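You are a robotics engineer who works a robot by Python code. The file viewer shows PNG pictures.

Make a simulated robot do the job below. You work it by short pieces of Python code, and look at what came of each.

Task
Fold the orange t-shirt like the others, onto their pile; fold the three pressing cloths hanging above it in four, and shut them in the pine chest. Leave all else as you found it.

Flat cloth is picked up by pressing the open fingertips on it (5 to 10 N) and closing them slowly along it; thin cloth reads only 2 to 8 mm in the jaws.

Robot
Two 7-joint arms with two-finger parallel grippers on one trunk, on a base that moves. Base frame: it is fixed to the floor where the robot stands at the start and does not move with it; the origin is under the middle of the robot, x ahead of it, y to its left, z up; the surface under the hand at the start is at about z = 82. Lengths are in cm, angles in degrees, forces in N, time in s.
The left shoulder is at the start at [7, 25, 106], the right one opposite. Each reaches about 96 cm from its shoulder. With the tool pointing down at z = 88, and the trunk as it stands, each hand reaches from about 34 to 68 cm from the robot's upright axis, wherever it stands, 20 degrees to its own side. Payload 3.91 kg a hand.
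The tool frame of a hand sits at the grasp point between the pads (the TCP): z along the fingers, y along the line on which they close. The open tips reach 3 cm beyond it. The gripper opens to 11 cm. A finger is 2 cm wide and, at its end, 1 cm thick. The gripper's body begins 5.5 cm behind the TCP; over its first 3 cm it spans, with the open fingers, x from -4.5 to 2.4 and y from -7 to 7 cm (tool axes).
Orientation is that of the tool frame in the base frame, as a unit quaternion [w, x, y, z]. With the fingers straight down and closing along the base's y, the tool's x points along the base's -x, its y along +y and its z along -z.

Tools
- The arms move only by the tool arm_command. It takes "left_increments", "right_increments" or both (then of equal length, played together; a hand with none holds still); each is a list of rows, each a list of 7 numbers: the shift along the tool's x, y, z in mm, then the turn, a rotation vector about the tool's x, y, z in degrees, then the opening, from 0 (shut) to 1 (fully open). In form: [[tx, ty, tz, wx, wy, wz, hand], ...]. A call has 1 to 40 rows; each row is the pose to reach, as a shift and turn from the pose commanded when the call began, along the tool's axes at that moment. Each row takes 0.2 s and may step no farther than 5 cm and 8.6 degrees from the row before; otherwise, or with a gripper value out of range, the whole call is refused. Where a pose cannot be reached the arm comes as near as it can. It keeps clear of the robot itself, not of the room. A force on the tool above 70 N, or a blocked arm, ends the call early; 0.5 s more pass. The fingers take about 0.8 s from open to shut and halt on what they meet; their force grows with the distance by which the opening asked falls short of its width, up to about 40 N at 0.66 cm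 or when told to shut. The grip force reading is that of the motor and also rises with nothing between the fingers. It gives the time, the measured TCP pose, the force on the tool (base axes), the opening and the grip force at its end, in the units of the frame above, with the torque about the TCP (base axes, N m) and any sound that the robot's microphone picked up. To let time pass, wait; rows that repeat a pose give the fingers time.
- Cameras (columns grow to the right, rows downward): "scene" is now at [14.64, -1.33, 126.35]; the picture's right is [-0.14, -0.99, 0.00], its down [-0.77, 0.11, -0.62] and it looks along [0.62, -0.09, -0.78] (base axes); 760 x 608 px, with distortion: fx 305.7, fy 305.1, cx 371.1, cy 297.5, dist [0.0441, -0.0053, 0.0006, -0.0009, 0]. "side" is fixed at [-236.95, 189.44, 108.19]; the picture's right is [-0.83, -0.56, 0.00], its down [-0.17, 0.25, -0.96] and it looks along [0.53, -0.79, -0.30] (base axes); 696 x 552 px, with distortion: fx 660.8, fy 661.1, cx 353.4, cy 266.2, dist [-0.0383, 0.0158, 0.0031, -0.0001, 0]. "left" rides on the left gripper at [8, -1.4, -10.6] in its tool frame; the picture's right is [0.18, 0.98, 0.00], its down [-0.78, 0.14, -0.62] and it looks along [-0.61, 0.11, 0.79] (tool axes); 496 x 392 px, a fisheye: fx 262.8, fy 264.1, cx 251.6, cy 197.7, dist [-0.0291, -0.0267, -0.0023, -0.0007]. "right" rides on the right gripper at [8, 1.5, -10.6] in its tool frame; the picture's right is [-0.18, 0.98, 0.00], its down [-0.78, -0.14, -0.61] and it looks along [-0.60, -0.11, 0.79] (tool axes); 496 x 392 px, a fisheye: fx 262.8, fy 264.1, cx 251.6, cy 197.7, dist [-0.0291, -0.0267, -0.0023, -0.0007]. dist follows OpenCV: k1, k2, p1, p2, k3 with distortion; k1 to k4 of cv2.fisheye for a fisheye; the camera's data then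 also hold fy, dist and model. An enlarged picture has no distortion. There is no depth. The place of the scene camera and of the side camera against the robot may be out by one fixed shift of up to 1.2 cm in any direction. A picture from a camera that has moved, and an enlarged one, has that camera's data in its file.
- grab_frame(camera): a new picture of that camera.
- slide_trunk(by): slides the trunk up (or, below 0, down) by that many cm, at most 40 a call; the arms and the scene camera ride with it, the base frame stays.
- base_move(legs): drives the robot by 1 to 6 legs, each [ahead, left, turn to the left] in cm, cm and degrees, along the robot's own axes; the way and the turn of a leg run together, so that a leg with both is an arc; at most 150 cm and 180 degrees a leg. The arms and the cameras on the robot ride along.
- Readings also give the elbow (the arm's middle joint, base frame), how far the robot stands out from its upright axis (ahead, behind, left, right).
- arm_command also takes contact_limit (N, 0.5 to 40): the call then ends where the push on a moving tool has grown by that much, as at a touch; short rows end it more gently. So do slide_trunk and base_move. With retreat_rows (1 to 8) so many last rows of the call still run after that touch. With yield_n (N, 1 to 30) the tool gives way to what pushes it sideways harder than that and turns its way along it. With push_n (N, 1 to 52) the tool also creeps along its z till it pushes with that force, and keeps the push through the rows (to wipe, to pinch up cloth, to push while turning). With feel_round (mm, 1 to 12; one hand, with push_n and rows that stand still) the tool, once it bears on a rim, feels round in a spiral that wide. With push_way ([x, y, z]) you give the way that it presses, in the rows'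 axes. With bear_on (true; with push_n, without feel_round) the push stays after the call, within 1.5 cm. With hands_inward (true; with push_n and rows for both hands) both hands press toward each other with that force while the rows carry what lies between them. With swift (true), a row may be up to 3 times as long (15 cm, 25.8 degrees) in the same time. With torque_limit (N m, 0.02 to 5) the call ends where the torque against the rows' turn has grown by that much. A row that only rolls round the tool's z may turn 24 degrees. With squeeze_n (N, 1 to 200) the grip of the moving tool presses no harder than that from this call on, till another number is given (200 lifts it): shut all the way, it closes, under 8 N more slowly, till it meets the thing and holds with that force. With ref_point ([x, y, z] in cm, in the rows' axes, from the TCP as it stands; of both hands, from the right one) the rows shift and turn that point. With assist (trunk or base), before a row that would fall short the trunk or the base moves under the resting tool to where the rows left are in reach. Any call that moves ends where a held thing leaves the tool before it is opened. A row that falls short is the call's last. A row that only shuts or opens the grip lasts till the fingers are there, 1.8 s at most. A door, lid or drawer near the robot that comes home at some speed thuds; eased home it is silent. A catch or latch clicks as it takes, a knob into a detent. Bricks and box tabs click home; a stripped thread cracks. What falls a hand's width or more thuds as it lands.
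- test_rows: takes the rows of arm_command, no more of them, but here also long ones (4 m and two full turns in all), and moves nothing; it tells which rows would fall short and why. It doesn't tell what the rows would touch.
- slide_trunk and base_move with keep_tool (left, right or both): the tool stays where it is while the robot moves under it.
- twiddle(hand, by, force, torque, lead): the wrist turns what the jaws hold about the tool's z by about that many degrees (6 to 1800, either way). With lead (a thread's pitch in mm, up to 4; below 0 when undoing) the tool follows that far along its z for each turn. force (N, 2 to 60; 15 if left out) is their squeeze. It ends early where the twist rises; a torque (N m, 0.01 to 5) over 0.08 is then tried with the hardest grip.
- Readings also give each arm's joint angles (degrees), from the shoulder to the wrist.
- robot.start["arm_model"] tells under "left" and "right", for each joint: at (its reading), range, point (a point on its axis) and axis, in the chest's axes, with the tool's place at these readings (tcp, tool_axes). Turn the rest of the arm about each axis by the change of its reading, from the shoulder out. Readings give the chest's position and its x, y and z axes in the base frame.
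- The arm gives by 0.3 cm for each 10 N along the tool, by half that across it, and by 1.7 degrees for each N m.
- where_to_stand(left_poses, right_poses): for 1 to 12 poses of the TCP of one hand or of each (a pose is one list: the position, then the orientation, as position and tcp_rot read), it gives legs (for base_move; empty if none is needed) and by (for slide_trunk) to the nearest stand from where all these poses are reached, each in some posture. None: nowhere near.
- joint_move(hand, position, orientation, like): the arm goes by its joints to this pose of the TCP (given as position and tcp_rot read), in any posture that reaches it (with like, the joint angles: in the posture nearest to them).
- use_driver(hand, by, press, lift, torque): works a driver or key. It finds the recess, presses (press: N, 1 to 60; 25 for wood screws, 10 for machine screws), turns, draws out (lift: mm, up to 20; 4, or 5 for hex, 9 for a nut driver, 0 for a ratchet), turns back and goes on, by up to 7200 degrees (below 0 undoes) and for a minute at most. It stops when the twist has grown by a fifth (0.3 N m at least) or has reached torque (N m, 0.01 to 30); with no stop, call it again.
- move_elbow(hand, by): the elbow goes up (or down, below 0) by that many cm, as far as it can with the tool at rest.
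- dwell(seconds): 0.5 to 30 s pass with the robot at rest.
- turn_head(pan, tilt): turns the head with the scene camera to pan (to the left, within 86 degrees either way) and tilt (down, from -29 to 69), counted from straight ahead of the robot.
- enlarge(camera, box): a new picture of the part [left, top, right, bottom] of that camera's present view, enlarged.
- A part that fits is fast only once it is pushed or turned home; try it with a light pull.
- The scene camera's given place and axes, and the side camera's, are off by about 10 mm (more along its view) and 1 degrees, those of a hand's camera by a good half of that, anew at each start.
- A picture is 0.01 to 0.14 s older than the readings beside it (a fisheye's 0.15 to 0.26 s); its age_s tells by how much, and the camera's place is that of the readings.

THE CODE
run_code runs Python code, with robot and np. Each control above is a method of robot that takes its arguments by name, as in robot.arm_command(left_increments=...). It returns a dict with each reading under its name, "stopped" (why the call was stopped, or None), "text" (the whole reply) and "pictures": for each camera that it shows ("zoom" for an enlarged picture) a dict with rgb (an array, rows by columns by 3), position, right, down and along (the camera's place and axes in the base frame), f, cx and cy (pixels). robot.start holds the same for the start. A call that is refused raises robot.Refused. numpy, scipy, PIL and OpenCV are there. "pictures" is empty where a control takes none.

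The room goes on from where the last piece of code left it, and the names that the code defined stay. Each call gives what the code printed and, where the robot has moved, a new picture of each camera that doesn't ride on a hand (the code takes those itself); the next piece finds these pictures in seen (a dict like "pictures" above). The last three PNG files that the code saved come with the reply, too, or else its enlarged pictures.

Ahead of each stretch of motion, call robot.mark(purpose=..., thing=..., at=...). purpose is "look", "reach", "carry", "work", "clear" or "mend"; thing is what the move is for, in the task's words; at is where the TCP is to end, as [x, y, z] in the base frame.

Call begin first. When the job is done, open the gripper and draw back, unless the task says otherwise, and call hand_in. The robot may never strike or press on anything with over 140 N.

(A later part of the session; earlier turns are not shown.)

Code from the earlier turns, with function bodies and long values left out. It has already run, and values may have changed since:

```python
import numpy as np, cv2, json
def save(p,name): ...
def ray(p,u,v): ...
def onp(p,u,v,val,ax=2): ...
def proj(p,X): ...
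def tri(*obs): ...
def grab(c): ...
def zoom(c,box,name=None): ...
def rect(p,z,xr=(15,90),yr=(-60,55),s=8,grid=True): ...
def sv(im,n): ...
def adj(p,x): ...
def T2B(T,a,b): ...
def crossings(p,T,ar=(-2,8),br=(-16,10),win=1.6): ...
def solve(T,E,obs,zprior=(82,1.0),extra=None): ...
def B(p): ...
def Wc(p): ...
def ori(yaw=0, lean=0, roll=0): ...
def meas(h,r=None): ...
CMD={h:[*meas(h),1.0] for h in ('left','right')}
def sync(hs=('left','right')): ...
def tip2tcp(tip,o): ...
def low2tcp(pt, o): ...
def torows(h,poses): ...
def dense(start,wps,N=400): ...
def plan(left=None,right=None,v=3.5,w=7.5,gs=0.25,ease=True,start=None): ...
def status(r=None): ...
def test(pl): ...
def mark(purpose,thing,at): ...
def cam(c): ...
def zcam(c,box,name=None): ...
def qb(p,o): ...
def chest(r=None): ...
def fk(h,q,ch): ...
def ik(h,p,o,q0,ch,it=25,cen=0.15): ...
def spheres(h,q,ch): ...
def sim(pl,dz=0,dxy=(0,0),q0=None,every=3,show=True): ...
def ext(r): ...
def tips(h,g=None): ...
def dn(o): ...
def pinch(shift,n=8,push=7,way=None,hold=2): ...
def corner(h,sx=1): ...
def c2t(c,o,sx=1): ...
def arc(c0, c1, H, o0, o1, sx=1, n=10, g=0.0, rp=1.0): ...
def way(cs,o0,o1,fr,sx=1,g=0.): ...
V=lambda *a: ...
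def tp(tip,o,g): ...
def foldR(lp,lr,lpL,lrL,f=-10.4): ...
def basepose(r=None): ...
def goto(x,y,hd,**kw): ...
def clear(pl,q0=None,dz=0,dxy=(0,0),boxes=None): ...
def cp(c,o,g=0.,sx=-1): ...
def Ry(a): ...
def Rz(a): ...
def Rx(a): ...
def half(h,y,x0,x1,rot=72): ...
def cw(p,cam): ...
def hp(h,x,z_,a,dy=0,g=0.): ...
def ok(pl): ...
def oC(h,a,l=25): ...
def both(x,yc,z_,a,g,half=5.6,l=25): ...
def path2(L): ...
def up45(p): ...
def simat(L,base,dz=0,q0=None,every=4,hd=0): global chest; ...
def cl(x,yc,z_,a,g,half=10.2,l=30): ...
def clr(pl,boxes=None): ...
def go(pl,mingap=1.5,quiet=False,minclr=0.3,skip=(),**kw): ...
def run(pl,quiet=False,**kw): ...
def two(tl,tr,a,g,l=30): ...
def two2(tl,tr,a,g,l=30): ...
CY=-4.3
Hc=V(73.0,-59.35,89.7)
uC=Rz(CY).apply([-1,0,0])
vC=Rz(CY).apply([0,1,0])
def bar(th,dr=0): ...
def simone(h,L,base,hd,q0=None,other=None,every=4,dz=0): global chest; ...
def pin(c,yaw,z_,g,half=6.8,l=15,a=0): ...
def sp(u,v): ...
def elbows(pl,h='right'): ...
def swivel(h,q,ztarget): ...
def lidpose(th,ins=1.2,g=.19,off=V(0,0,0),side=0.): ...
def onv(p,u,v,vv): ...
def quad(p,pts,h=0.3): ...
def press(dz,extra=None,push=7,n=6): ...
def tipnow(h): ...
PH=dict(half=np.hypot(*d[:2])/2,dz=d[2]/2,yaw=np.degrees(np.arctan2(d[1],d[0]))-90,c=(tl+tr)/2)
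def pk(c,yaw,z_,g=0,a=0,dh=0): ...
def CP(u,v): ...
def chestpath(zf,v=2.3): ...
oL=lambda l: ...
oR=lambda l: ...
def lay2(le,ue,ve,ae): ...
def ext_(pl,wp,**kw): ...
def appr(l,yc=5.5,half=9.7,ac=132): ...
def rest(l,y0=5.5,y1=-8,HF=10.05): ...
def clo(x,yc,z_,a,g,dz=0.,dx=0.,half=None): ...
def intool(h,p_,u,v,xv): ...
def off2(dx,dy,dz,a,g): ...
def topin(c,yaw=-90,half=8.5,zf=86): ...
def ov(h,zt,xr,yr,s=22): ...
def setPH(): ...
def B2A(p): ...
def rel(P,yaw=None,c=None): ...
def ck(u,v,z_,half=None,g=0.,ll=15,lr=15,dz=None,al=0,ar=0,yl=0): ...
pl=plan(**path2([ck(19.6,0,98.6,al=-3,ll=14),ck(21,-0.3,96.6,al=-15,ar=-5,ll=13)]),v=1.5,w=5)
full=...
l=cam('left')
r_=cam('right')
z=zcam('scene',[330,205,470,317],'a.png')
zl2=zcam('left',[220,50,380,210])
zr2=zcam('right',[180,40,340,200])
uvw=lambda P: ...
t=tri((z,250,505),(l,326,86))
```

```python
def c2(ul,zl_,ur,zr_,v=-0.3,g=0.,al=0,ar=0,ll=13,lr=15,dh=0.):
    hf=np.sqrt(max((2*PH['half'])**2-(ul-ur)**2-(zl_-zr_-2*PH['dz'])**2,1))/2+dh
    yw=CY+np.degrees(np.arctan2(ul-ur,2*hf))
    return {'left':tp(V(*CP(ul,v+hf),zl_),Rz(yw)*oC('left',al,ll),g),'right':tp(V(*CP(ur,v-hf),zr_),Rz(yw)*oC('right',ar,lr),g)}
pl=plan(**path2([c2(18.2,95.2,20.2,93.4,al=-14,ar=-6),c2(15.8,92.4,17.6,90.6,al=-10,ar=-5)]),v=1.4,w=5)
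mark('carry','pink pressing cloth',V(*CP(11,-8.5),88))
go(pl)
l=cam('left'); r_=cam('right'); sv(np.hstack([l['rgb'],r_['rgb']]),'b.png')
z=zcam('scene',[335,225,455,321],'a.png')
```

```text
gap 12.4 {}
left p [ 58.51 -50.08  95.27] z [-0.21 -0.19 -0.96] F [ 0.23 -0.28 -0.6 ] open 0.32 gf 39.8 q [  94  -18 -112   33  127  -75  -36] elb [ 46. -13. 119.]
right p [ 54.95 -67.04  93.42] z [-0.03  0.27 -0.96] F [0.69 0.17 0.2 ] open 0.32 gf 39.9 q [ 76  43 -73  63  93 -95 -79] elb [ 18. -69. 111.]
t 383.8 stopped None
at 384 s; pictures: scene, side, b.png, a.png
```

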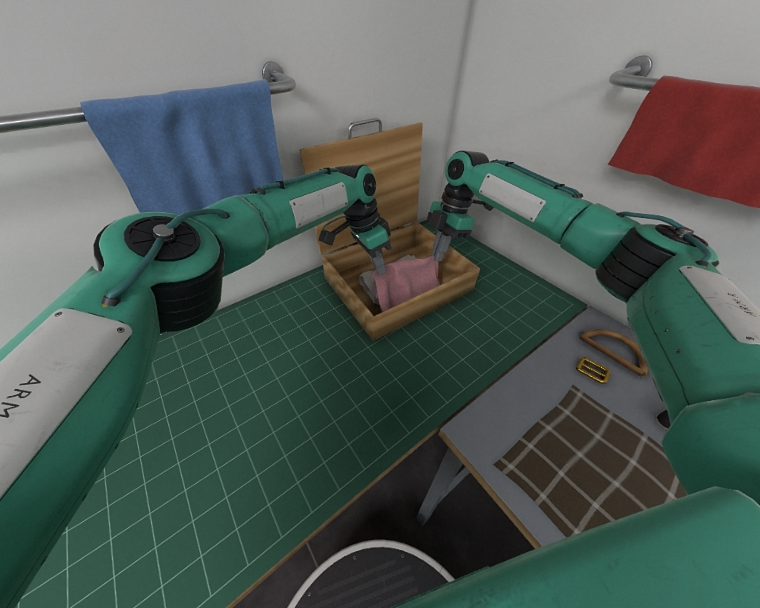

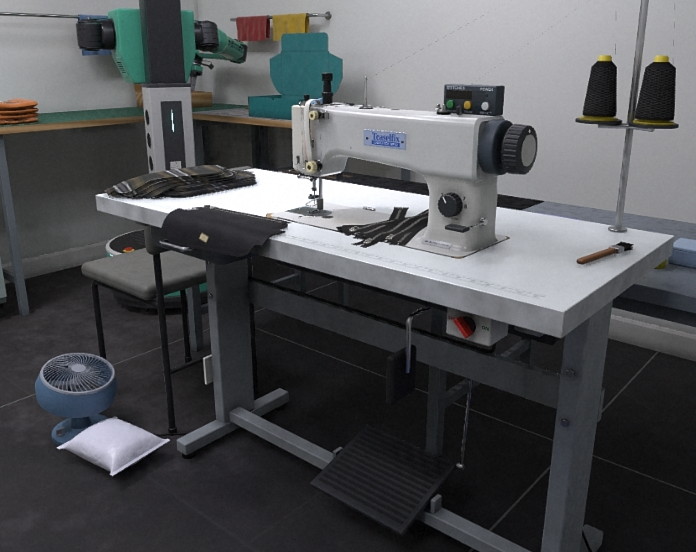

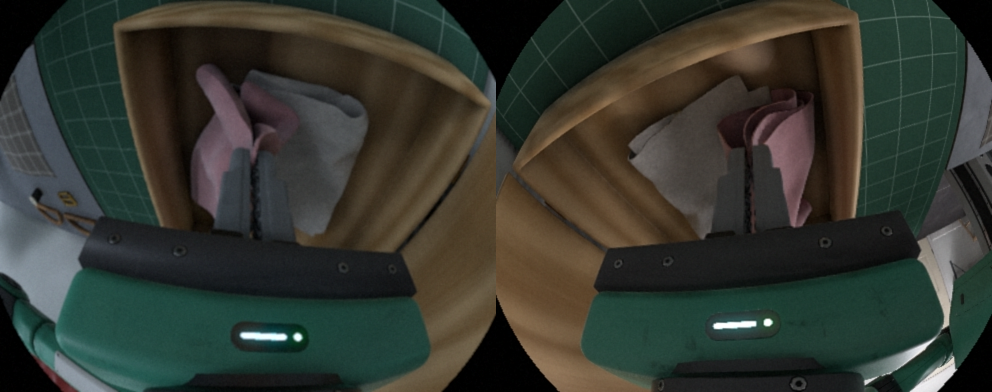

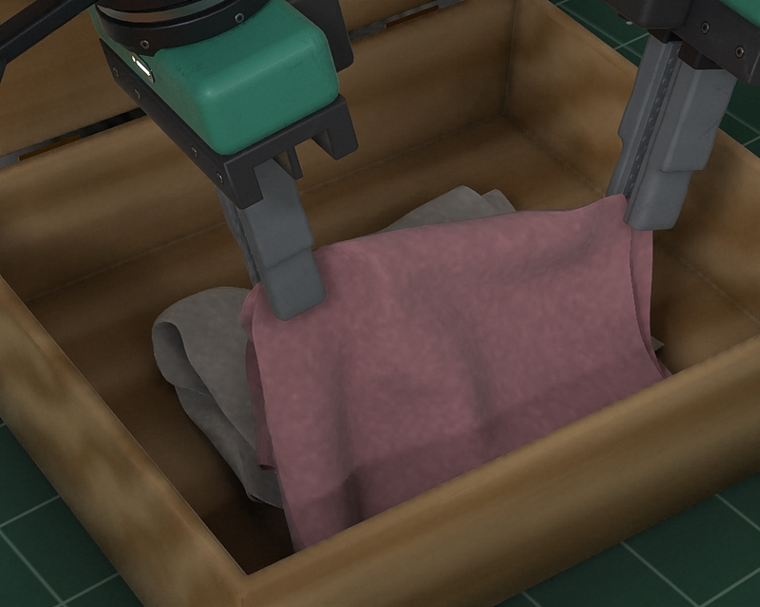

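```python
pl=plan(**path2([c2(13,89.6,14.3,87.9,al=-2,ar=0),c2(10.3,86.9,11,85.2,al=8,ar=6)]),v=1.4,w=5)
go(pl)
l=cam('left'); r_=cam('right'); sv(np.hstack([l['rgb'],r_['rgb']]),'b.png')
z=zcam('scene',[335,225,455,321],'a.png')
```

```text
gap 12.4 {('left', 'lid'): (2.1, 7, 16), ('left', 'cleft'): (3.9, 7, 19), ('right', 'cright'): (2.4, 7, 19), ('right', 'table'): (3.3, 7, 20)}
left p [ 63.05 -50.25  89.75] z [ 0.11 -0.24 -0.97] F [-0.18 -0.22 -0.4 ] open 0.32 gf 39.9 q [  92  -17 -120   39  114  -58  -26] elb [ 47. -12. 118.]
right p [ 61.07 -67.56  88.05] z [ 0.13  0.24 -0.96] F [0.47 0.35 0.4 ] open 0.35 gf 39.8 q [ 73  36 -72  52  89 -82 -92] elb [ 22. -66. 109.]
t 386.4 stopped None
at 386 s; pictures: scene, side, b.png, a.png
```

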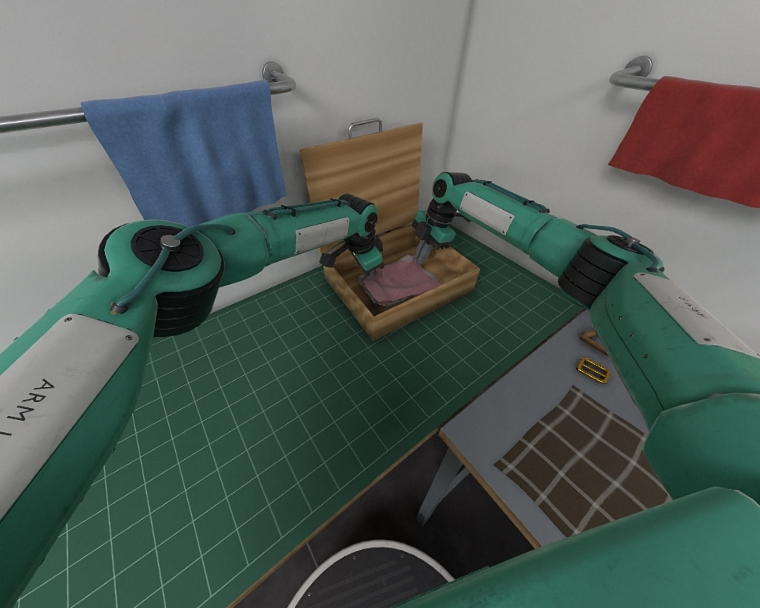

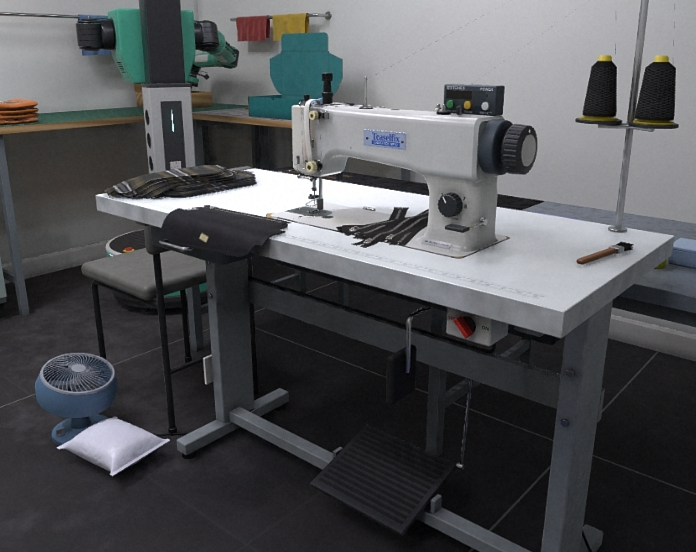

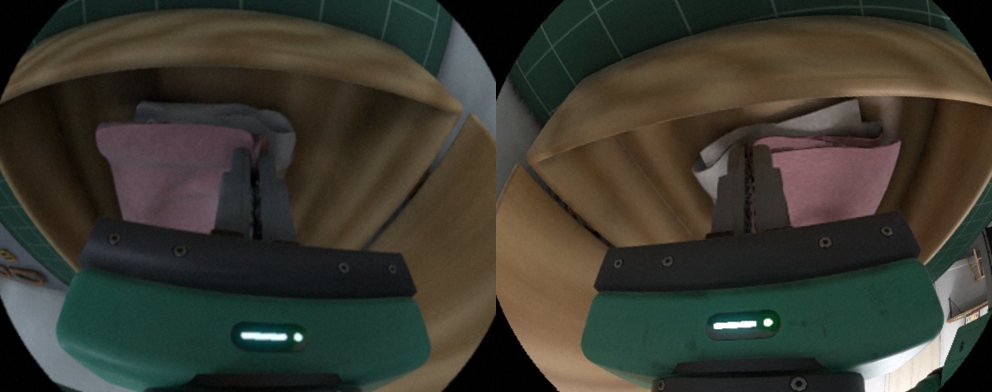

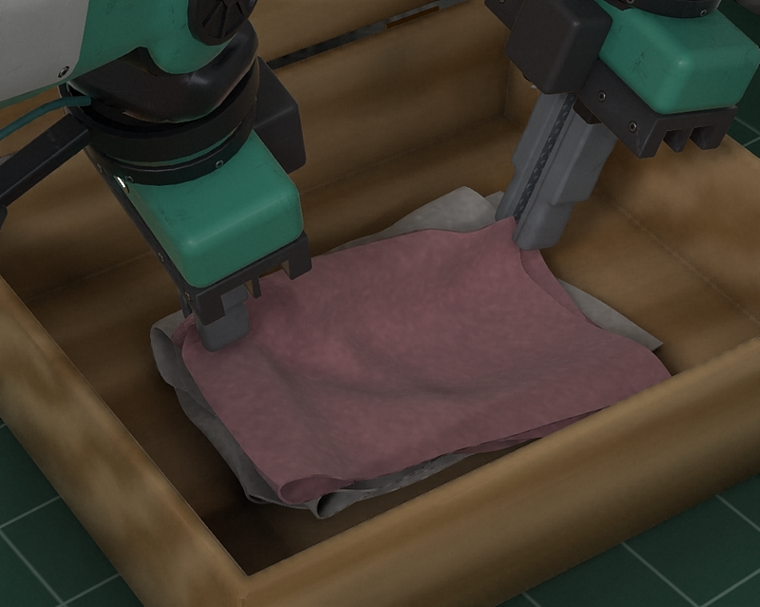

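```python
pl=plan(**path2([c2(9.5,86.95,10.1,85.25,al=9,ar=7,g=.15),c2(9.3,87.8,9.8,86.2,al=10,ar=8,g=.22,dh=.4),c2(9.6,90.3,9.9,89,al=11,ar=9,g=.22,dh=.7),c2(12,94.5,12,94,al=12,ar=10,g=.25,dh=1)]),v=1.8,w=6,gs=.08)
mark('clear','pink pressing cloth',pl['right'][-1][0])
go(pl)
l=cam('left'); r_=cam('right'); sv(np.hstack([l['rgb'],r_['rgb']]),'b.png')
z=zcam('scene',[335,225,455,321],'a.png')
zl2=zcam('left',[130,60,320,250]); zr2=zcam('right',[190,50,380,240])
sv(np.hstack([zl2['rgb'],zr2['rgb']]),'c.png')
```

```text
gap 12.4 {('left', 'lid'): (1.5, 3, 16), ('left', 'cleft'): (3.9, 0, 19), ('right', 'table'): (3.3, 0, 20), ('right', 'lid'): (3.2, 3, 17), ('right', 'cright'): (2.1, 3, 19)}
left p [ 61.21 -48.96  97.33] z [ 0.18 -0.24 -0.95] F [-0.27 -0.33 -0.5 ] open 2.73 gf 0.1 q [ 103  -12 -118   54  110  -58  -14] elb [ 48.  -9. 125.]
right p [ 59.79 -68.48  96.83] z [ 0.19  0.24 -0.95] F [0.78 0.18 0.  ] open 2.73 gf 0.1 q [ 78  42 -70  60  91 -86 -91] elb [ 19. -68. 112.]
t 389.0 stopped None
at 389 s; pictures: scene, side, b.png, a.png, c.png
```

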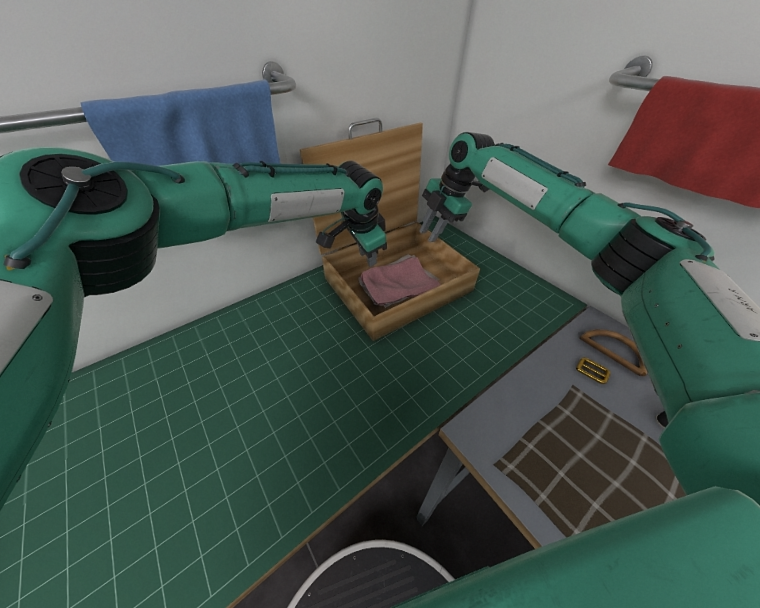

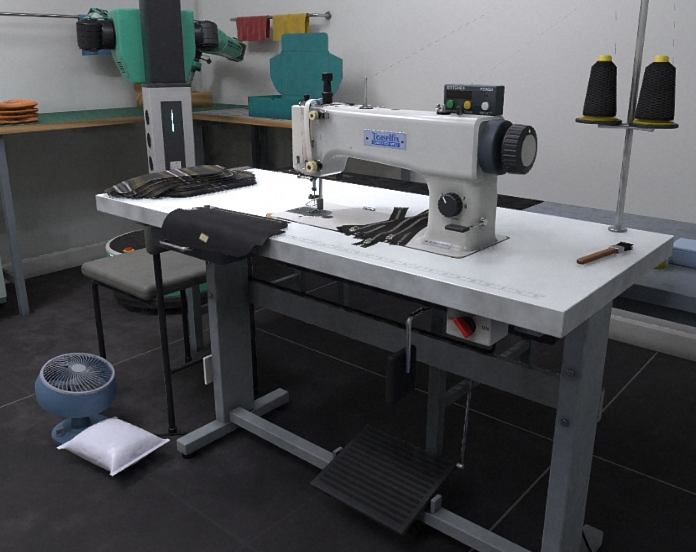

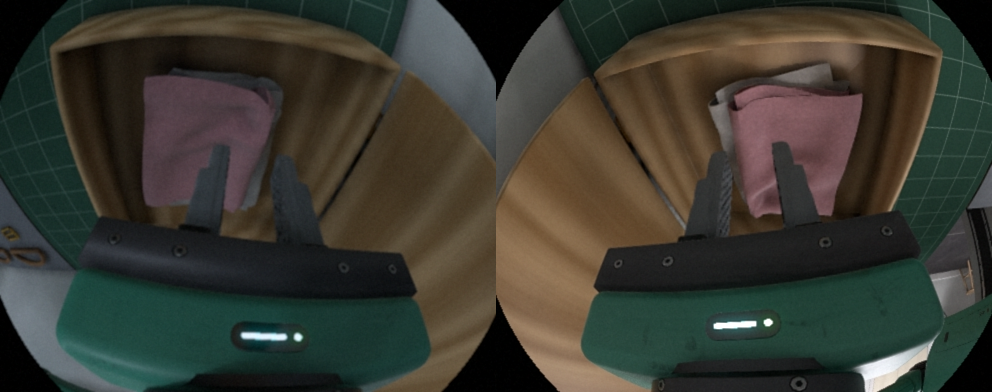

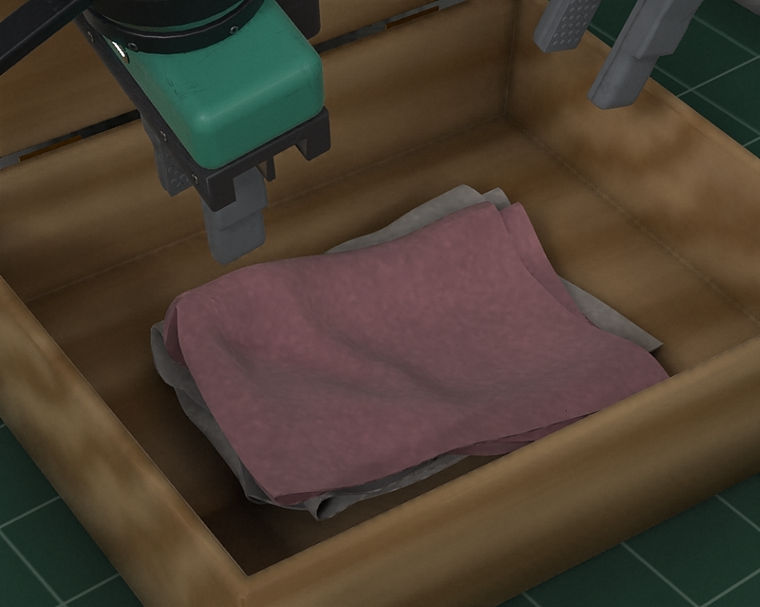

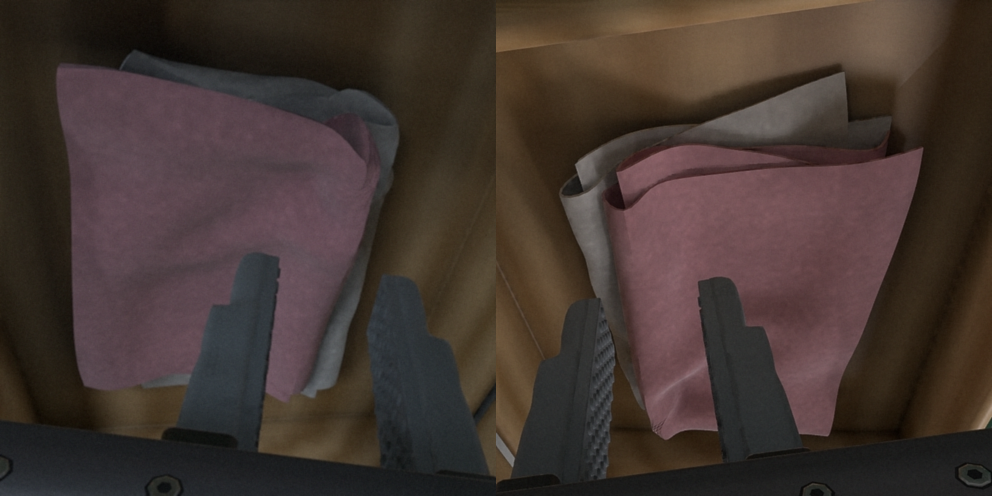

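```python
for nm,t in (('bump',tri((z,180,298),(zl2,368,165))),('bump2',tri((z,168,312),(zl2,358,120))),('near L',tri((z,274,498),(zl2,58,67))),('ridge R',tri((z,488,203),(zr2,110,199))),('ridge R2',tri((z,520,204),(zr2,120,171)))): print(nm,t,uvw(t[0]))
zb=zcam('scene',[70,60,310,252],'a.png')
print(proj(zb,[[70.2,-12.4,109.3],[70.5,-36.2,110.4]]))
```

```text
bump (array([ 64.43, -49.85,  87.44]), [0.01, 0.01]) [ 9.3  8.8 87.4]
bump2 (array([ 63.76, -48.46,  87.59]), [0.33, 0.33]) [10.  10.2 87.6]
near L (array([ 54.3, -47.3,  85.8]), [0.2, 0.2]) [19.6 10.6 85.8]
ridge R (array([ 63.65, -66.32,  85.2 ]), [0.02, 0.02]) [ 8.8 -7.7 85.2]
ridge R2 (array([ 62.83, -67.49,  85.15]), [0.06, 0.06]) [ 9.5 -8.9 85.1]
[[269.14 573.27]
 [673.5  422.27]]
at 389 s; pictures: a.png
```

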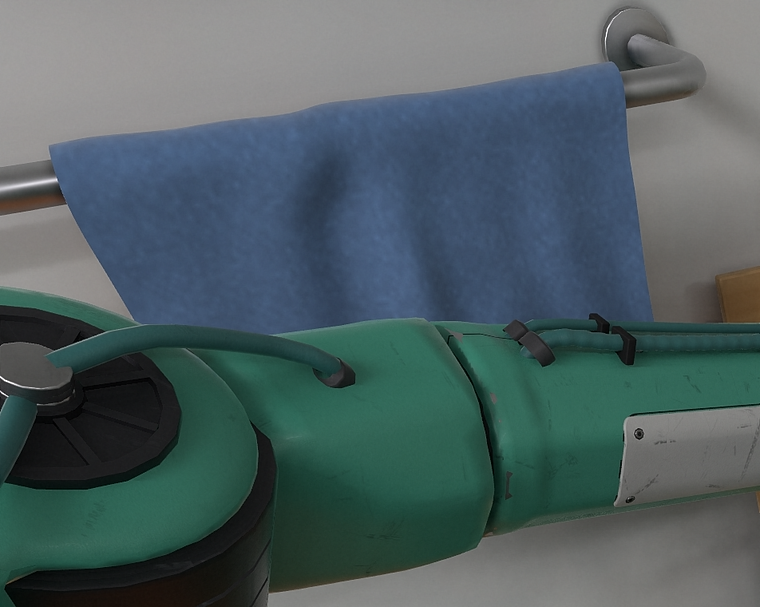

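```python
_chest=chest
class At:
    def __init__(s,x,y,hd,dz=0): s.b=V(x,y,hd); s.dz=dz
    def __enter__(s):
        global chest
        b0=basepose(); Q=Rz(s.b[2]-b0[2]); T=lambda p:Q.apply(np.array(p)-V(b0[0],b0[1],0))+V(s.b[0],s.b[1],s.dz)
        c,A=_chest(); s.old=dict(CMD)
        An=Q.as_matrix()@A; cn=T(c)
        chest=lambda:(cn,An)
        for h in ('left','right'): CMD[h]=(T(CMD[h][0]),Q*CMD[h][1],CMD[h][2])
    def __exit__(s,*a):
        global chest
        chest=_chest; CMD.update(s.old)
def apprB(l=16,lr=None,ac=132,yc=-24.3,half=10.2):
    lr=l if lr is None else lr
    def c_(x,y,z_,a,g,hf): return {'left':tp(V(x,y+hf,z_),oC('left',a,l),g),'right':tp(V(x,y-hf,z_),oC('right',a,lr),g)}
    return plan(**path2([c_(59,-28,101,50,.3,10),c_(62,yc,106.5,95,.4,half),c_(67.3,yc,108.8,ac,.4,half),c_(70.8,yc,111.8,133,.4,half)]),v=4,w=8)
for st in [(-15,-9,0),(-15,-9,-8),(-12,-9,-12)]:
    with At(*st):
        print(st,[ (CMD[h][0]+CMD[h][1].apply([0,0,3])).round() for h in CMD])
        pl=apprB(); full=ext_(pl,rest(16,y0=-24.3,y1=-9,HF=10.5))
        sim(full,every=10); print({k:v for k,v in clr(full).items() if v[0]<4.5})
```

```text
(-15, -9, 0) [array([ 56., -27.,  94.]), array([ 61., -45.,  94.])]
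0 err 0.0 gap 14.6 tab 18.9 xhi 67 [  96   -7 -104   57   91  -65  -11] [ 79  44 -72  64  92 -82 -88]
10 err 0.0 gap 17.5 tab 13.6 xhi 54 [  85   19 -100   95   -8  -61   12] [ 50  53 -54 106   0 -31 -22]
20 err 0.0 gap 17.9 tab -2.4 xhi 62 [ 73  12 -88  70 -65 -55  29] [ 35   9  -1  81 -54  18 -28]
30 err 0.0 gap 18.1 tab 29.4 xhi 36 [ 98  23 -66 124  45 -96 -10] [ 94  64 -58 134  63 -74 -29]
40 err 0.0 gap 18.1 tab 30.0 xhi 41 [100  47 -83 128  65 -74 -11] [101  46 -83 128  65 -74 -10]
50 err 0.0 gap 18.1 tab 9.6 xhi 37 [ 73  45 -90 120  36 -61  -9] [ 74  45 -91 120  36 -62  -8]
54 err 0.0 gap 18.1 tab 2.6 xhi 24 [ 59  47 -92 130  13 -66  -1] [ 59  47 -92 130  12 -67   0]
{'err': 0.0, 'gap': 14.6, 'table': -4.4, 'xmax': 66.9}
{('left', 'table'): (1.1, 'row', 54, 'sph', 20), ('right', 'cleft'): (-0.8, 'row', 16, 'sph', 13), ('right', 'side'): (-4.5, 'row', 14, 'sph', 5), ('right', 'table'): (0.2, 'row', 15, 'sph', 7), ('right', 'cfront'): (-1.1, 'row', 16, 'sph', 12), ('right', 'redcloths'): (4.3, 'row', 28, 'sph', 5)}
(-15, -9, -8) [array([ 53., -37.,  94.]), array([ 56., -55.,  94.])]
0 err 0.0 gap 14.6 tab 18.8 xhi 62 [  96   -7 -104   57   91  -65  -11] [ 79  42 -72  62  92 -83 -89]
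10 err 0.0 gap 17.5 tab 13.8 xhi 55 [  87   29 -100  103    0  -65   10] [ 59  42 -60 100  15 -32 -34]
20 err 0.0 gap 17.7 tab 1.5 xhi 65 [ 73  21 -90  70 -70 -61  34] [ 44   0  -5  62 -34  31 -54]
30 err 0.0 gap 18.1 tab 29.1 xhi 40 [ 95  29 -67 128  36 -98 -10] [ 90  56 -62 128  53 -64 -32]
40 err 0.0 gap 18.1 tab 30.3 xhi 38 [107  58 -84 138  67 -78  -6] [102  37 -81 126  64 -74 -10]
50 err 0.0 gap 18.1 tab 12.1 xhi 43 [ 77  55 -91 122  42 -61  -9] [ 78  33 -90 110  46 -60 -17]
55 err 0.0 gap 18.1 tab 2.6 xhi 26 [ 57  57 -93 135   9 -67   5] [ 61  38 -93 124  16 -65  -5]
{'err': 1.1, 'gap': 14.6, 'table': -2.4, 'xmax': 64.7}
{('left', 'table'): (1.1, 'row', 55, 'sph', 20), ('right', 'cfront'): (-0.9, 'row', 17, 'sph', 12), ('right', 'cleft'): (-0.6, 'row', 17, 'sph', 13), ('right', 'side'): (-2.7, 'row', 15, 'sph', 5), ('right', 'table'): (1.1, 'row', 55, 'sph', 20)}
(-12, -9, -12) [array([ 54., -42.,  94.]), array([ 55., -60.,  94.])]
0 err 0.0 gap 14.5 tab 18.8 xhi 61 [  96   -7 -104   57   91  -65  -10] [ 79  42 -72  62  92 -83 -89]
10 err 0.0 gap 17.4 tab 15.7 xhi 55 [  90   34 -102  111    9  -70   11] [ 64  41 -66 103  26 -37 -38]
20 err 0.0 gap 17.5 tab 1.6 xhi 63 [ 72  28 -92  77 -70 -67  31] [ 44  -4  -7  60 -33  35 -58]
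30 err 0.0 gap 18.1 tab 27.5 xhi 46 [  90   31  -67  132   27 -103  -11] [ 85  53 -61 128  45 -58 -32]
40 err 3.4 gap 18.4 tab 30.8 xhi 38 [117  63 -84 143  73 -84   2] [105  34 -79 132  66 -77  -5]
50 err 0.0 gap 18.1 tab 14.7 xhi 51 [ 82  61 -93 126  47 -62  -8] [ 82  28 -91 107  52 -60 -19]
56 err 0.0 gap 18.1 tab 2.6 xhi 31 [ 54  62 -95 141   3 -71  10] [ 61  34 -95 126  15 -66  -5]
{'err': 5.1, 'gap': 14.5, 'table': -2.9, 'xmax': 64.7}
{('left', 'table'): (1.1, 'row', 56, 'sph', 20), ('right', 'cfront'): (-1.1, 'row', 18, 'sph', 12), ('right', 'cleft'): (-0.7, 'row', 18, 'sph', 13), ('right', 'side'): (-3.2, 'row', 16, 'sph', 5), ('right', 'table'): (1.1, 'row', 56, 'sph', 20)}
at 389 s; pictures: none, as the robot has not moved
```

```python
def cB(x,y,z_,a,g,hf,l=16,lr=2): return {'left':tp(V(x,y+hf,z_),oC('left',a,l),g),'right':tp(V(x,y-hf,z_),oC('right',a,lr),g)}
def apprB(l=16,lr=2,ac=128,yc=-24.3,half=10.2):
    return plan(**path2([cB(59,-28,103,50,.3,10,l,lr+4),cB(62,yc,108,95,.4,half,l,lr),cB(67.3,yc,109.6,ac,.4,half,l,lr),cB(70.8,yc,111.8,ac,.4,half,l,lr)]),v=4,w=8)
def restB(l,lr,y0=-24.3,y1=-9,HF=10.5):
    return [cB(x,y,z_,a,0,HF,l,lr) for x,y,z_,a in [(62,y0,116,112),(47,y0,124,78),(38,y0,128,60),(33,y0+1,129.5,55),(32.5,y1,125,55),(33.5,y1,120,52),(39,y1,115,46),(55,y1,100.5,32),(48,y1,92,38),(37,y1,83.4,45)]]
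import io,contextlib
for st in [(-15,-9,0,0),(-15,-9,0,8),(-15,-9,-5,8),(-12,-9,-5,14)]:
  for lr in (6,0):
    with At(*st):
        pl=apprB(lr=lr); full=ext_(pl,restB(16,lr))
        print(st,lr); sim(full,show=False); print({k:v for k,v in clr(full).items() if v[0]<5 and v[4]!=20})
```

```text
(-15, -9, 0, 0) 6
{'err': 0.0, 'gap': 14.5, 'table': 2.6, 'xmax': 66.8}
{('right', 'cleft'): (1.8, 'row', 16, 'sph', 13), ('right', 'cfront'): (1.6, 'row', 16, 'sph', 12)}
(-15, -9, 0, 0) 0
{'err': 0.0, 'gap': 14.4, 'table': 2.6, 'xmax': 67.0}
{('right', 'cleft'): (2.9, 'row', 16, 'sph', 13), ('right', 'cfront'): (2.3, 'row', 16, 'sph', 12)}
(-15, -9, 0, 8) 6
{'err': 1.9, 'gap': 14.5, 'table': 2.6, 'xmax': 66.8}
{('right', 'cfront'): (2.3, 'row', 16, 'sph', 13), ('right', 'cleft'): (2.5, 'row', 16, 'sph', 13)}
(-15, -9, 0, 8) 0
{'err': 1.9, 'gap': 14.4, 'table': 2.6, 'xmax': 67.0}
{('right', 'cfront'): (3.4, 'row', 16, 'sph', 13), ('right', 'cleft'): (3.5, 'row', 16, 'sph', 13)}
(-15, -9, -5, 8) 6
{'err': 4.3, 'gap': 14.5, 'table': 2.6, 'xmax': 65.2}
{('right', 'cfront'): (2.4, 'row', 16, 'sph', 13), ('right', 'cleft'): (2.5, 'row', 16, 'sph', 13)}
(-15, -9, -5, 8) 0
{'err': 4.3, 'gap': 14.4, 'table': 2.6, 'xmax': 65.2}
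{('right', 'cfront'): (3.4, 'row', 16, 'sph', 13), ('right', 'cleft'): (3.6, 'row', 16, 'sph', 13)}
(-12, -9, -5, 14) 6
{'err': 9.9, 'gap': 14.5, 'table': 2.6, 'xmax': 66.5}
{('right', 'cfront'): (2.8, 'row', 16, 'sph', 13), ('right', 'cleft'): (2.8, 'row', 16, 'sph', 14), ('right', 'redcloths'): (4.8, 'row', 31, 'sph', 5)}
(-12, -9, -5, 14) 0
{'err': 9.9, 'gap': 14.2, 'table': 2.6, 'xmax': 66.5}
{('right', 'cfront'): (3.8, 'row', 16, 'sph', 13), ('right', 'cleft'): (3.9, 'row', 16, 'sph', 13)}
at 389 s; pictures: none, as the robot has not moved
```

```python
mark('reach','blue pressing cloth',V(61,-45,97))
goto(-15,-8.7,0)
status()
zb=zcam('scene',[255,45,425,181],'a.png')
print(proj(zb,[[70.2,-12.4,109.3],[70.5,-36.2,110.4]]))
pl=apprB(lr=3); test(pl); sim(pl,every=4); print({k:v for k,v in clr(pl).items() if v[0]<6})
```

```text
trunk travel left (down, up): [-61.2, 32.8]
robot x, y, heading: [-15.3, -7.25, -6.0]
chest position: [-15.25, -7.4, 117.67]
head pan, tilt: [-15.1, 45.0]
base W [-14.45  -8.82   0.06]
left p [ 55.71 -26.48  97.32] z [ 0.26 -0.16 -0.95] F [ 0.02 -0.2  -0.6 ] open 2.73 gf 0.2 q [ 103  -12 -118   54  110  -58  -13] elb [ 30.   6. 125.]
right p [ 61.09 -45.29  96.76] z [ 0.09  0.29 -0.95] F [0.58 0.26 0.  ] open 2.73 gf 0.0 q [ 78  42 -70  60  91 -86 -91] elb [ 23. -59. 112.]
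t 391.0 stopped None
[[148.41 587.29]
 [597.68 506.16]]
19 every row is in reach
0 err 0.0 gap 14.5 tab 19.0 xhi 67 [  96   -8 -104   56   91  -65  -11] [ 79  43 -72  63  92 -82 -88]
4 err 0.0 gap 15.2 tab 21.4 xhi 59 [  99    7 -103   82   63  -58   -4] [ 77  55 -72  96  69 -63 -56]
8 err 0.0 gap 15.3 tab 20.1 xhi 55 [  94   16 -101   95   22  -59    6] [ 70  56 -70 109  25 -53 -25]
12 err 0.0 gap 15.0 tab 13.5 xhi 55 [ 82  18 -98  93 -22 -62  14] [ 55  49 -62 106 -27 -47  -1]
16 err 0.0 gap 15.0 tab 7.7 xhi 60 [ 74  10 -96  66 -67 -63  35] [ 49  35 -56  80 -89 -46  43]
18 err 0.0 gap 15.0 tab 9.4 xhi 65 [ 75   7 -94  59 -69 -58  39] [ 54  32 -57  73 -90 -44  46]
{'err': 0.0, 'gap': 14.5, 'table': 7.7, 'xmax': 67.0}
{('right', 'lid'): (5.0, 'row', 0, 'sph', 17), ('right', 'cleft'): (2.3, 'row', 16, 'sph', 13), ('right', 'cfront'): (1.9, 'row', 16, 'sph', 12)}
at 391 s; pictures: scene, side, a.png
```

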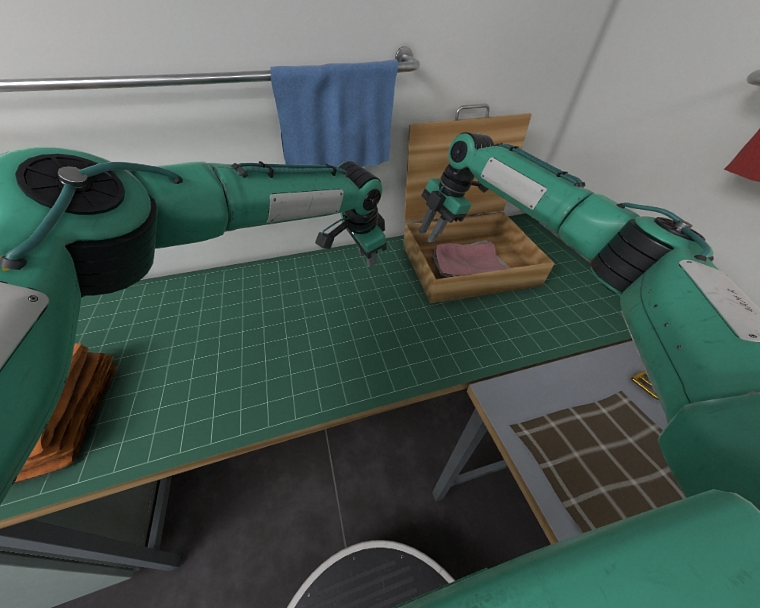

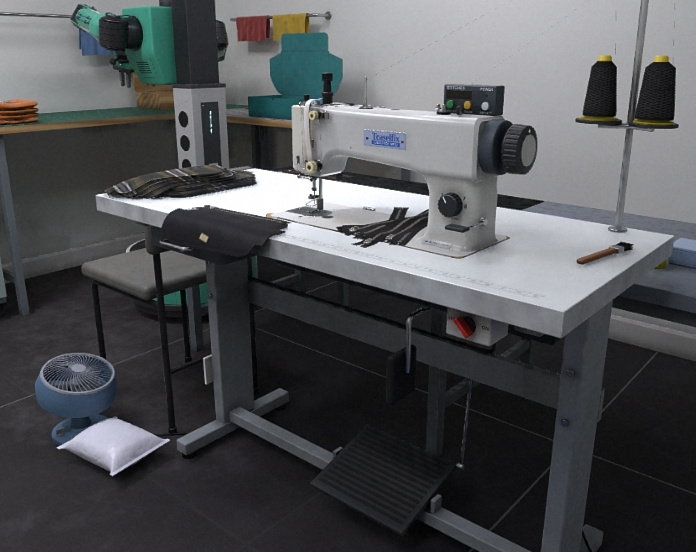

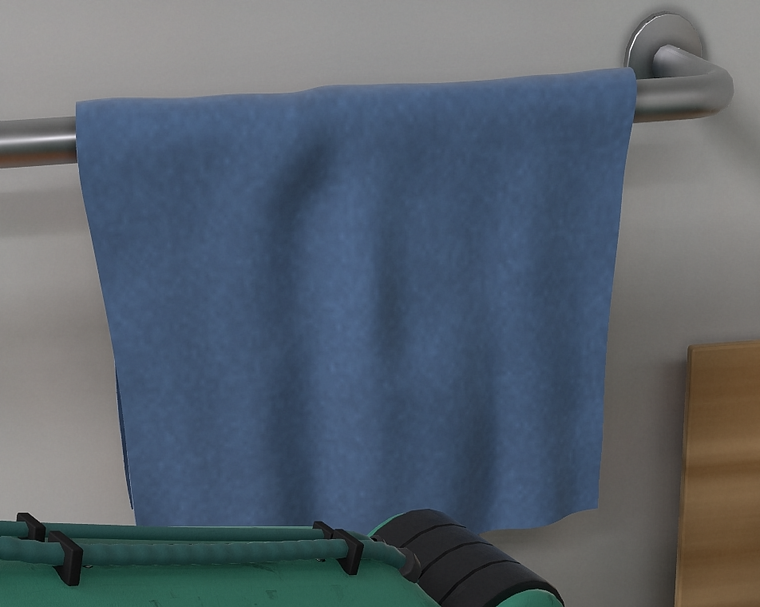

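```python
LR=3
pl=plan(**path2([cB(59,-28,103,50,.3,10,16,7),cB(62,-24.3,108,95,.4,10.2,16,LR),cB(67.0,-24.3,109.3,128,.4,10.2,16,LR)]),v=4,w=8)
n1=12; p1={h:pl[h][:n1] for h in pl}; p2={h:pl[h][n1:] for h in pl}; print(len(pl['left']))
mark('reach','blue pressing cloth',pl['right'][-1][0])
go(p1)
print(clr(p2),elbows(p2,'right').round().tolist())
zl0=zcam('left',[130,0,390,260]); zr0=zcam('right',[110,0,370,260])
sv(np.hstack([zl0['rgb'],zr0['rgb']]),'b.png')
```

```text
18
gap 14.5 {}
left p [ 58.69 -13.33 107.71] z [ 0.96 -0.27 -0.01] F [-0.64 -0.57 -0.5 ] open 4.35 gf 0.0 q [ 106   11 -125   96   -2  -65   36] elb [ 30.  22. 128.]
right p [ 58.52 -34.69 107.73] z [ 1.    0.06 -0.01] F [ 0.21 -0.08 -0.6 ] open 4.12 gf 0.1 q [ 56  50 -61 109 -12 -49 -11] elb [ 15. -63. 104.]
t 394.4 stopped None
{('right', 'side'): (6.0, 'row', 4, 'sph', 5), ('right', 'cfront'): (1.7, 'row', 5, 'sph', 12), ('right', 'cleft'): (2.1, 'row', 5, 'sph', 13), ('right', 'table'): (7.8, 'row', 5, 'sph', 7)} [[15.0, -62.0, 101.0], [15.0, -61.0, 99.0], [15.0, -59.0, 97.0], [16.0, -57.0, 95.0], [17.0, -55.0, 95.0], [18.0, -55.0, 95.0]]
at 394 s; pictures: scene, side, b.png
```

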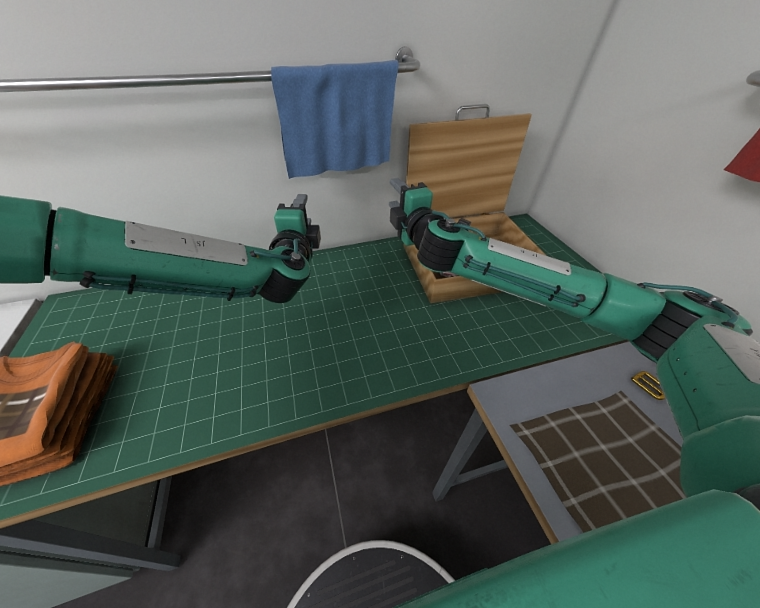

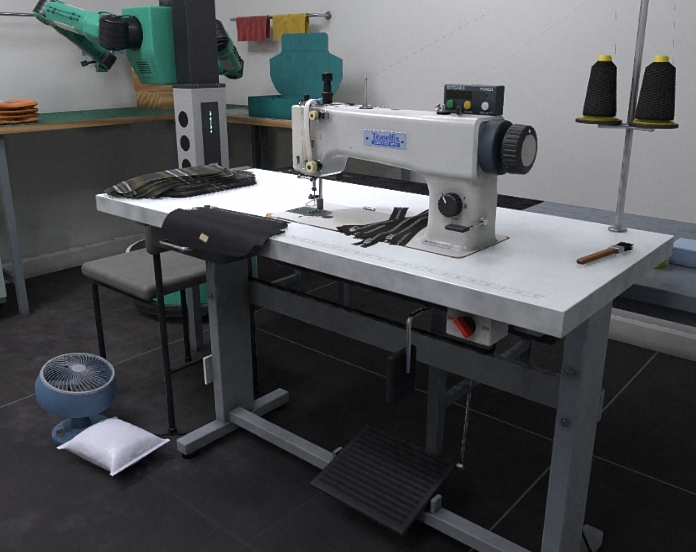

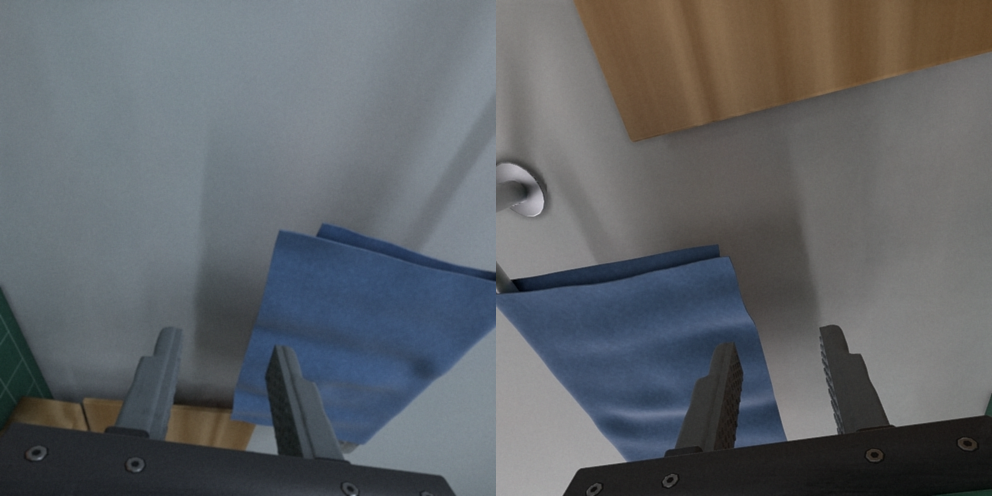

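```python
LR=-3
pl=plan(**path2([cB(63.3,-24.3,108.6,103,.4,10.2,16,0),cB(67.0,-24.3,109.6,127,.4,10.2,16,LR)]),v=3,w=7)
go(pl)
zl=zcam('left',[170,40,350,220]); zr=zcam('right',[150,40,330,220])
sv(np.hstack([zl['rgb'],zr['rgb']]),'b.png')
zb=zcam('scene',[265,110,405,222],'a.png')
```

```text
gap 13.9 {('right', 'cfront'): (2.7, 7, 12), ('right', 'cleft'): (3.8, 7, 13)}
left p [ 64.59 -13.32 107.9 ] z [ 0.77 -0.28  0.58] F [-0.38 -0.24  0.1 ] open 4.35 gf 0.1 q [  89    6 -122   69  -46  -76   43] elb [ 32.  19. 116.]
right p [ 64.47 -34.32 107.88] z [ 0.8  -0.05  0.6 ] F [ 1.65 -0.43 -1.2 ] open 4.44 gf 0.0 q [ 49  34 -56  82 -82 -51  35] elb [ 19. -55.  96.]
t 396.5 stopped None
at 396 s; pictures: scene, side, b.png, a.png
```

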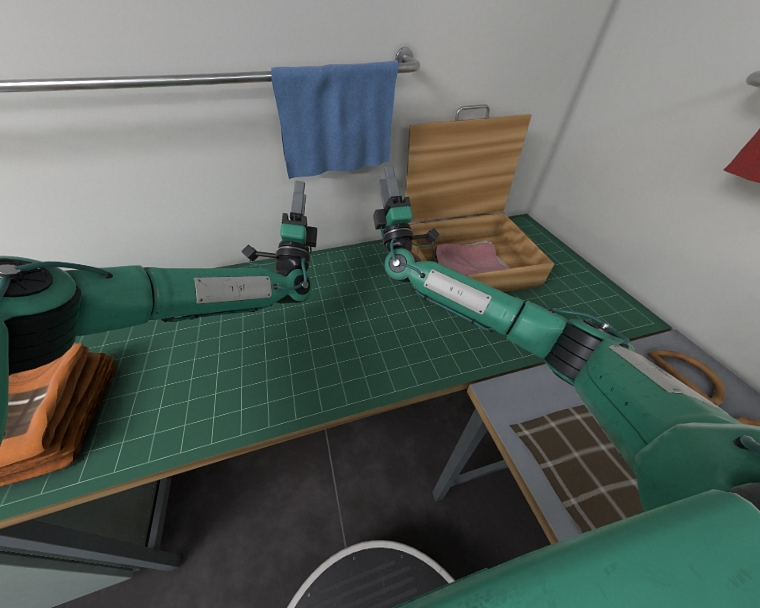

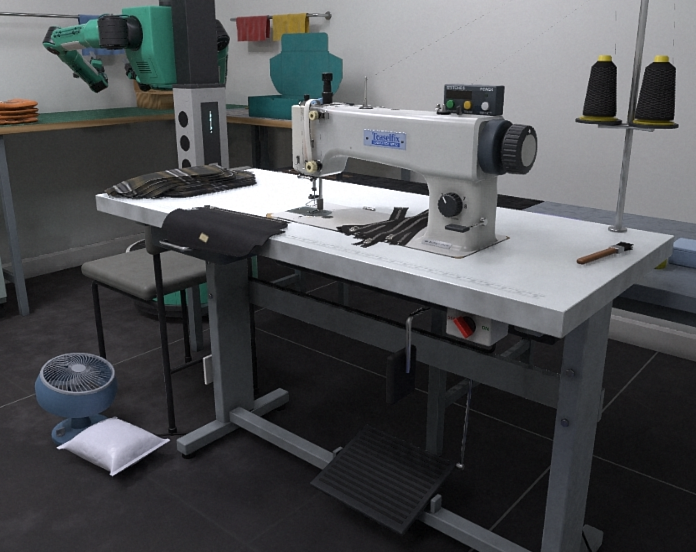

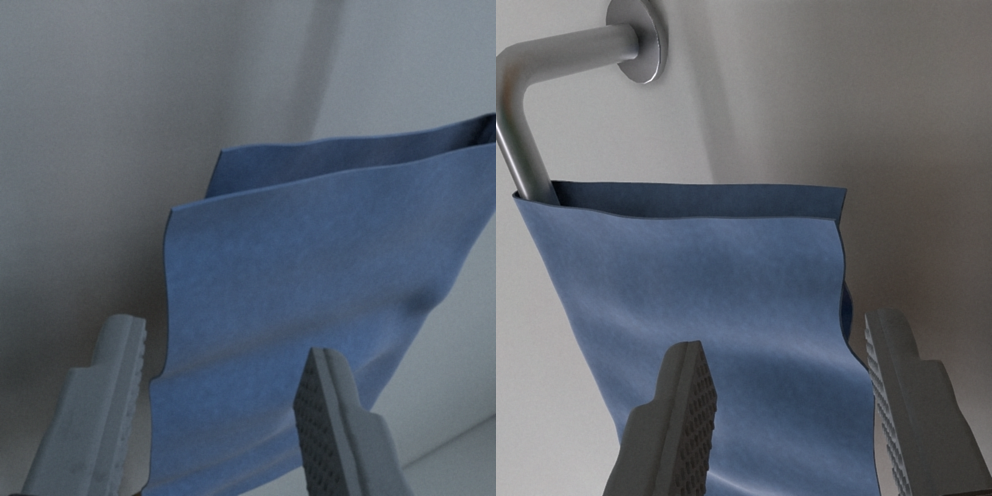

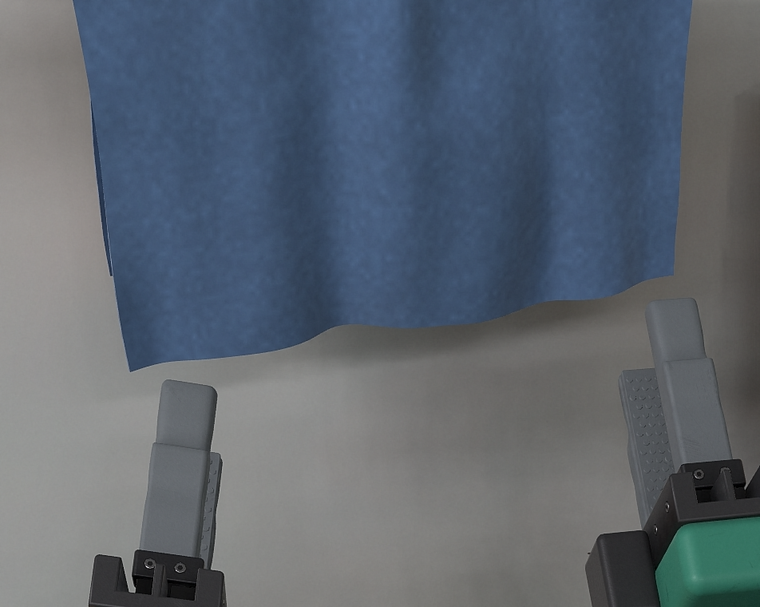

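```python
fL=tri((zl0,279,231),(zl,171,210)); print('fBL',fL,tri((zl0,279,231),(zl,171,210),(zb,130,371)))
bL=tri((zl0,323,224),(zl,221,151)); print('bBL',bL,tri((zl0,323,224),(zl,221,151),(zb,110,275)))
fR=tri((zr0,234,257),(zr,340,221)); print('fBR',fR,tri((zr0,234,257),(zr,340,221),(zb,674,275)))
bR=tri((zr0,222,245),(zr,350,189)); print('bBR',bR)
for uv in [(171,210),(165,240),(166,280),(167,330),(165,365)]: print('L front',onp(zl,*uv,fL[0][2]))
for uv in [(340,221),(347,250),(348,280),(344,320),(350,345)]: print('R front',onp(zr,*uv,fR[0][2]))
for uv in [(350,189),(345,215),(354,295),(356,320)]: print('R back',onp(zr,*uv,bR[0][2]))
for uv in [(674,275),(645,281),(615,295),(580,300),(550,301)]: print('S',onp(zb,*uv,110.4))
```

```text
fBL (array([ 70.92, -12.18, 109.98]), [0.08, 0.08]) (array([ 70.34, -12.03, 109.61]), [0.23, 0.34, 0.49])
bBL (array([ 73.03, -12.13, 113.05]), [0.07, 0.07]) (array([ 72.46, -12.03, 112.65]), [0.21, 0.3, 0.44])
fBR (array([ 71.17, -36.72, 110.32]), [0.13, 0.13]) (array([ 71.1 , -36.65, 110.22]), [0.1, 0.23, 0.25])
bBR (array([ 73.43, -37.04, 111.33]), [0.12, 0.12])
L front [ 70.88 -12.06 109.98]
L front [ 70.99 -13.1  109.98]
L front [ 70.68 -14.32 109.98]
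L front [ 70.27 -16.02 109.98]
L front [ 70.09 -17.52 109.98]
R front [ 71.19 -36.85 110.32]
R front [ 71.38 -35.88 110.32]
R front [ 71.23 -34.94 110.32]
R front [ 70.72 -33.76 110.32]
R front [ 70.87 -32.76 110.32]
R back [ 73.45 -37.16 111.33]
R back [ 72.98 -36.45 111.33]
R back [ 72.95 -33.59 111.33]
R back [ 72.89 -32.63 111.33]
S [ 70.28 -36.17 110.4 ]
S [ 70.04 -34.76 110.4 ]
S [ 69.01 -33.08 110.4 ]
S [ 68.96 -31.5  110.4 ]
S [ 69.23 -30.24 110.4 ]
at 396 s; pictures: none, as the robot has not moved
```

```python
def twoB(tl,tr,a,g,l=16,lr=None):
    lr=LR if lr is None else lr
    return {'left':tp(tl,oC('left',a,l),g),'right':tp(tr,oC('right',a,lr),g)}
TL=V(70.75,-14.0,112.2); TR=V(71.05,-34.8,112.1)
pl=plan(**path2([twoB(TL,TR,131,.4)]),v=2,w=6)
go(pl)
zl2=zcam('left',[180,70,330,220]); zr2=zcam('right',[180,70,330,220])
sv(np.hstack([zl2['rgb'],zr2['rgb']]),'b.png'); print(tipnow('left'),tipnow('right'))
zb=zcam('scene',[265,110,405,222],'a.png')
```

```text
gap 13.9 {('right', 'cfront'): (2.8, 1, 12), ('right', 'cleft'): (3.4, 2, 12)}
left p [ 68.52 -13.12 110.32] z [ 0.73 -0.28  0.63] F [-0.37 -0.34 -0.3 ] open 4.35 gf 0.1 q [  88    3 -122   58  -49  -72   49] elb [ 32.  17. 115.]
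right p [ 68.67 -34.61 110.23] z [ 0.75 -0.05  0.66] F [ 1.53 -0.24 -1.2 ] open 4.44 gf 0.0 q [ 54  30 -57  72 -88 -51  43] elb [ 22. -52.  98.]
t 398.0 stopped None
[ 70.69 -13.96 112.21] [ 70.93 -34.76 112.2 ]
at 398 s; pictures: scene, side, b.png, a.png
```

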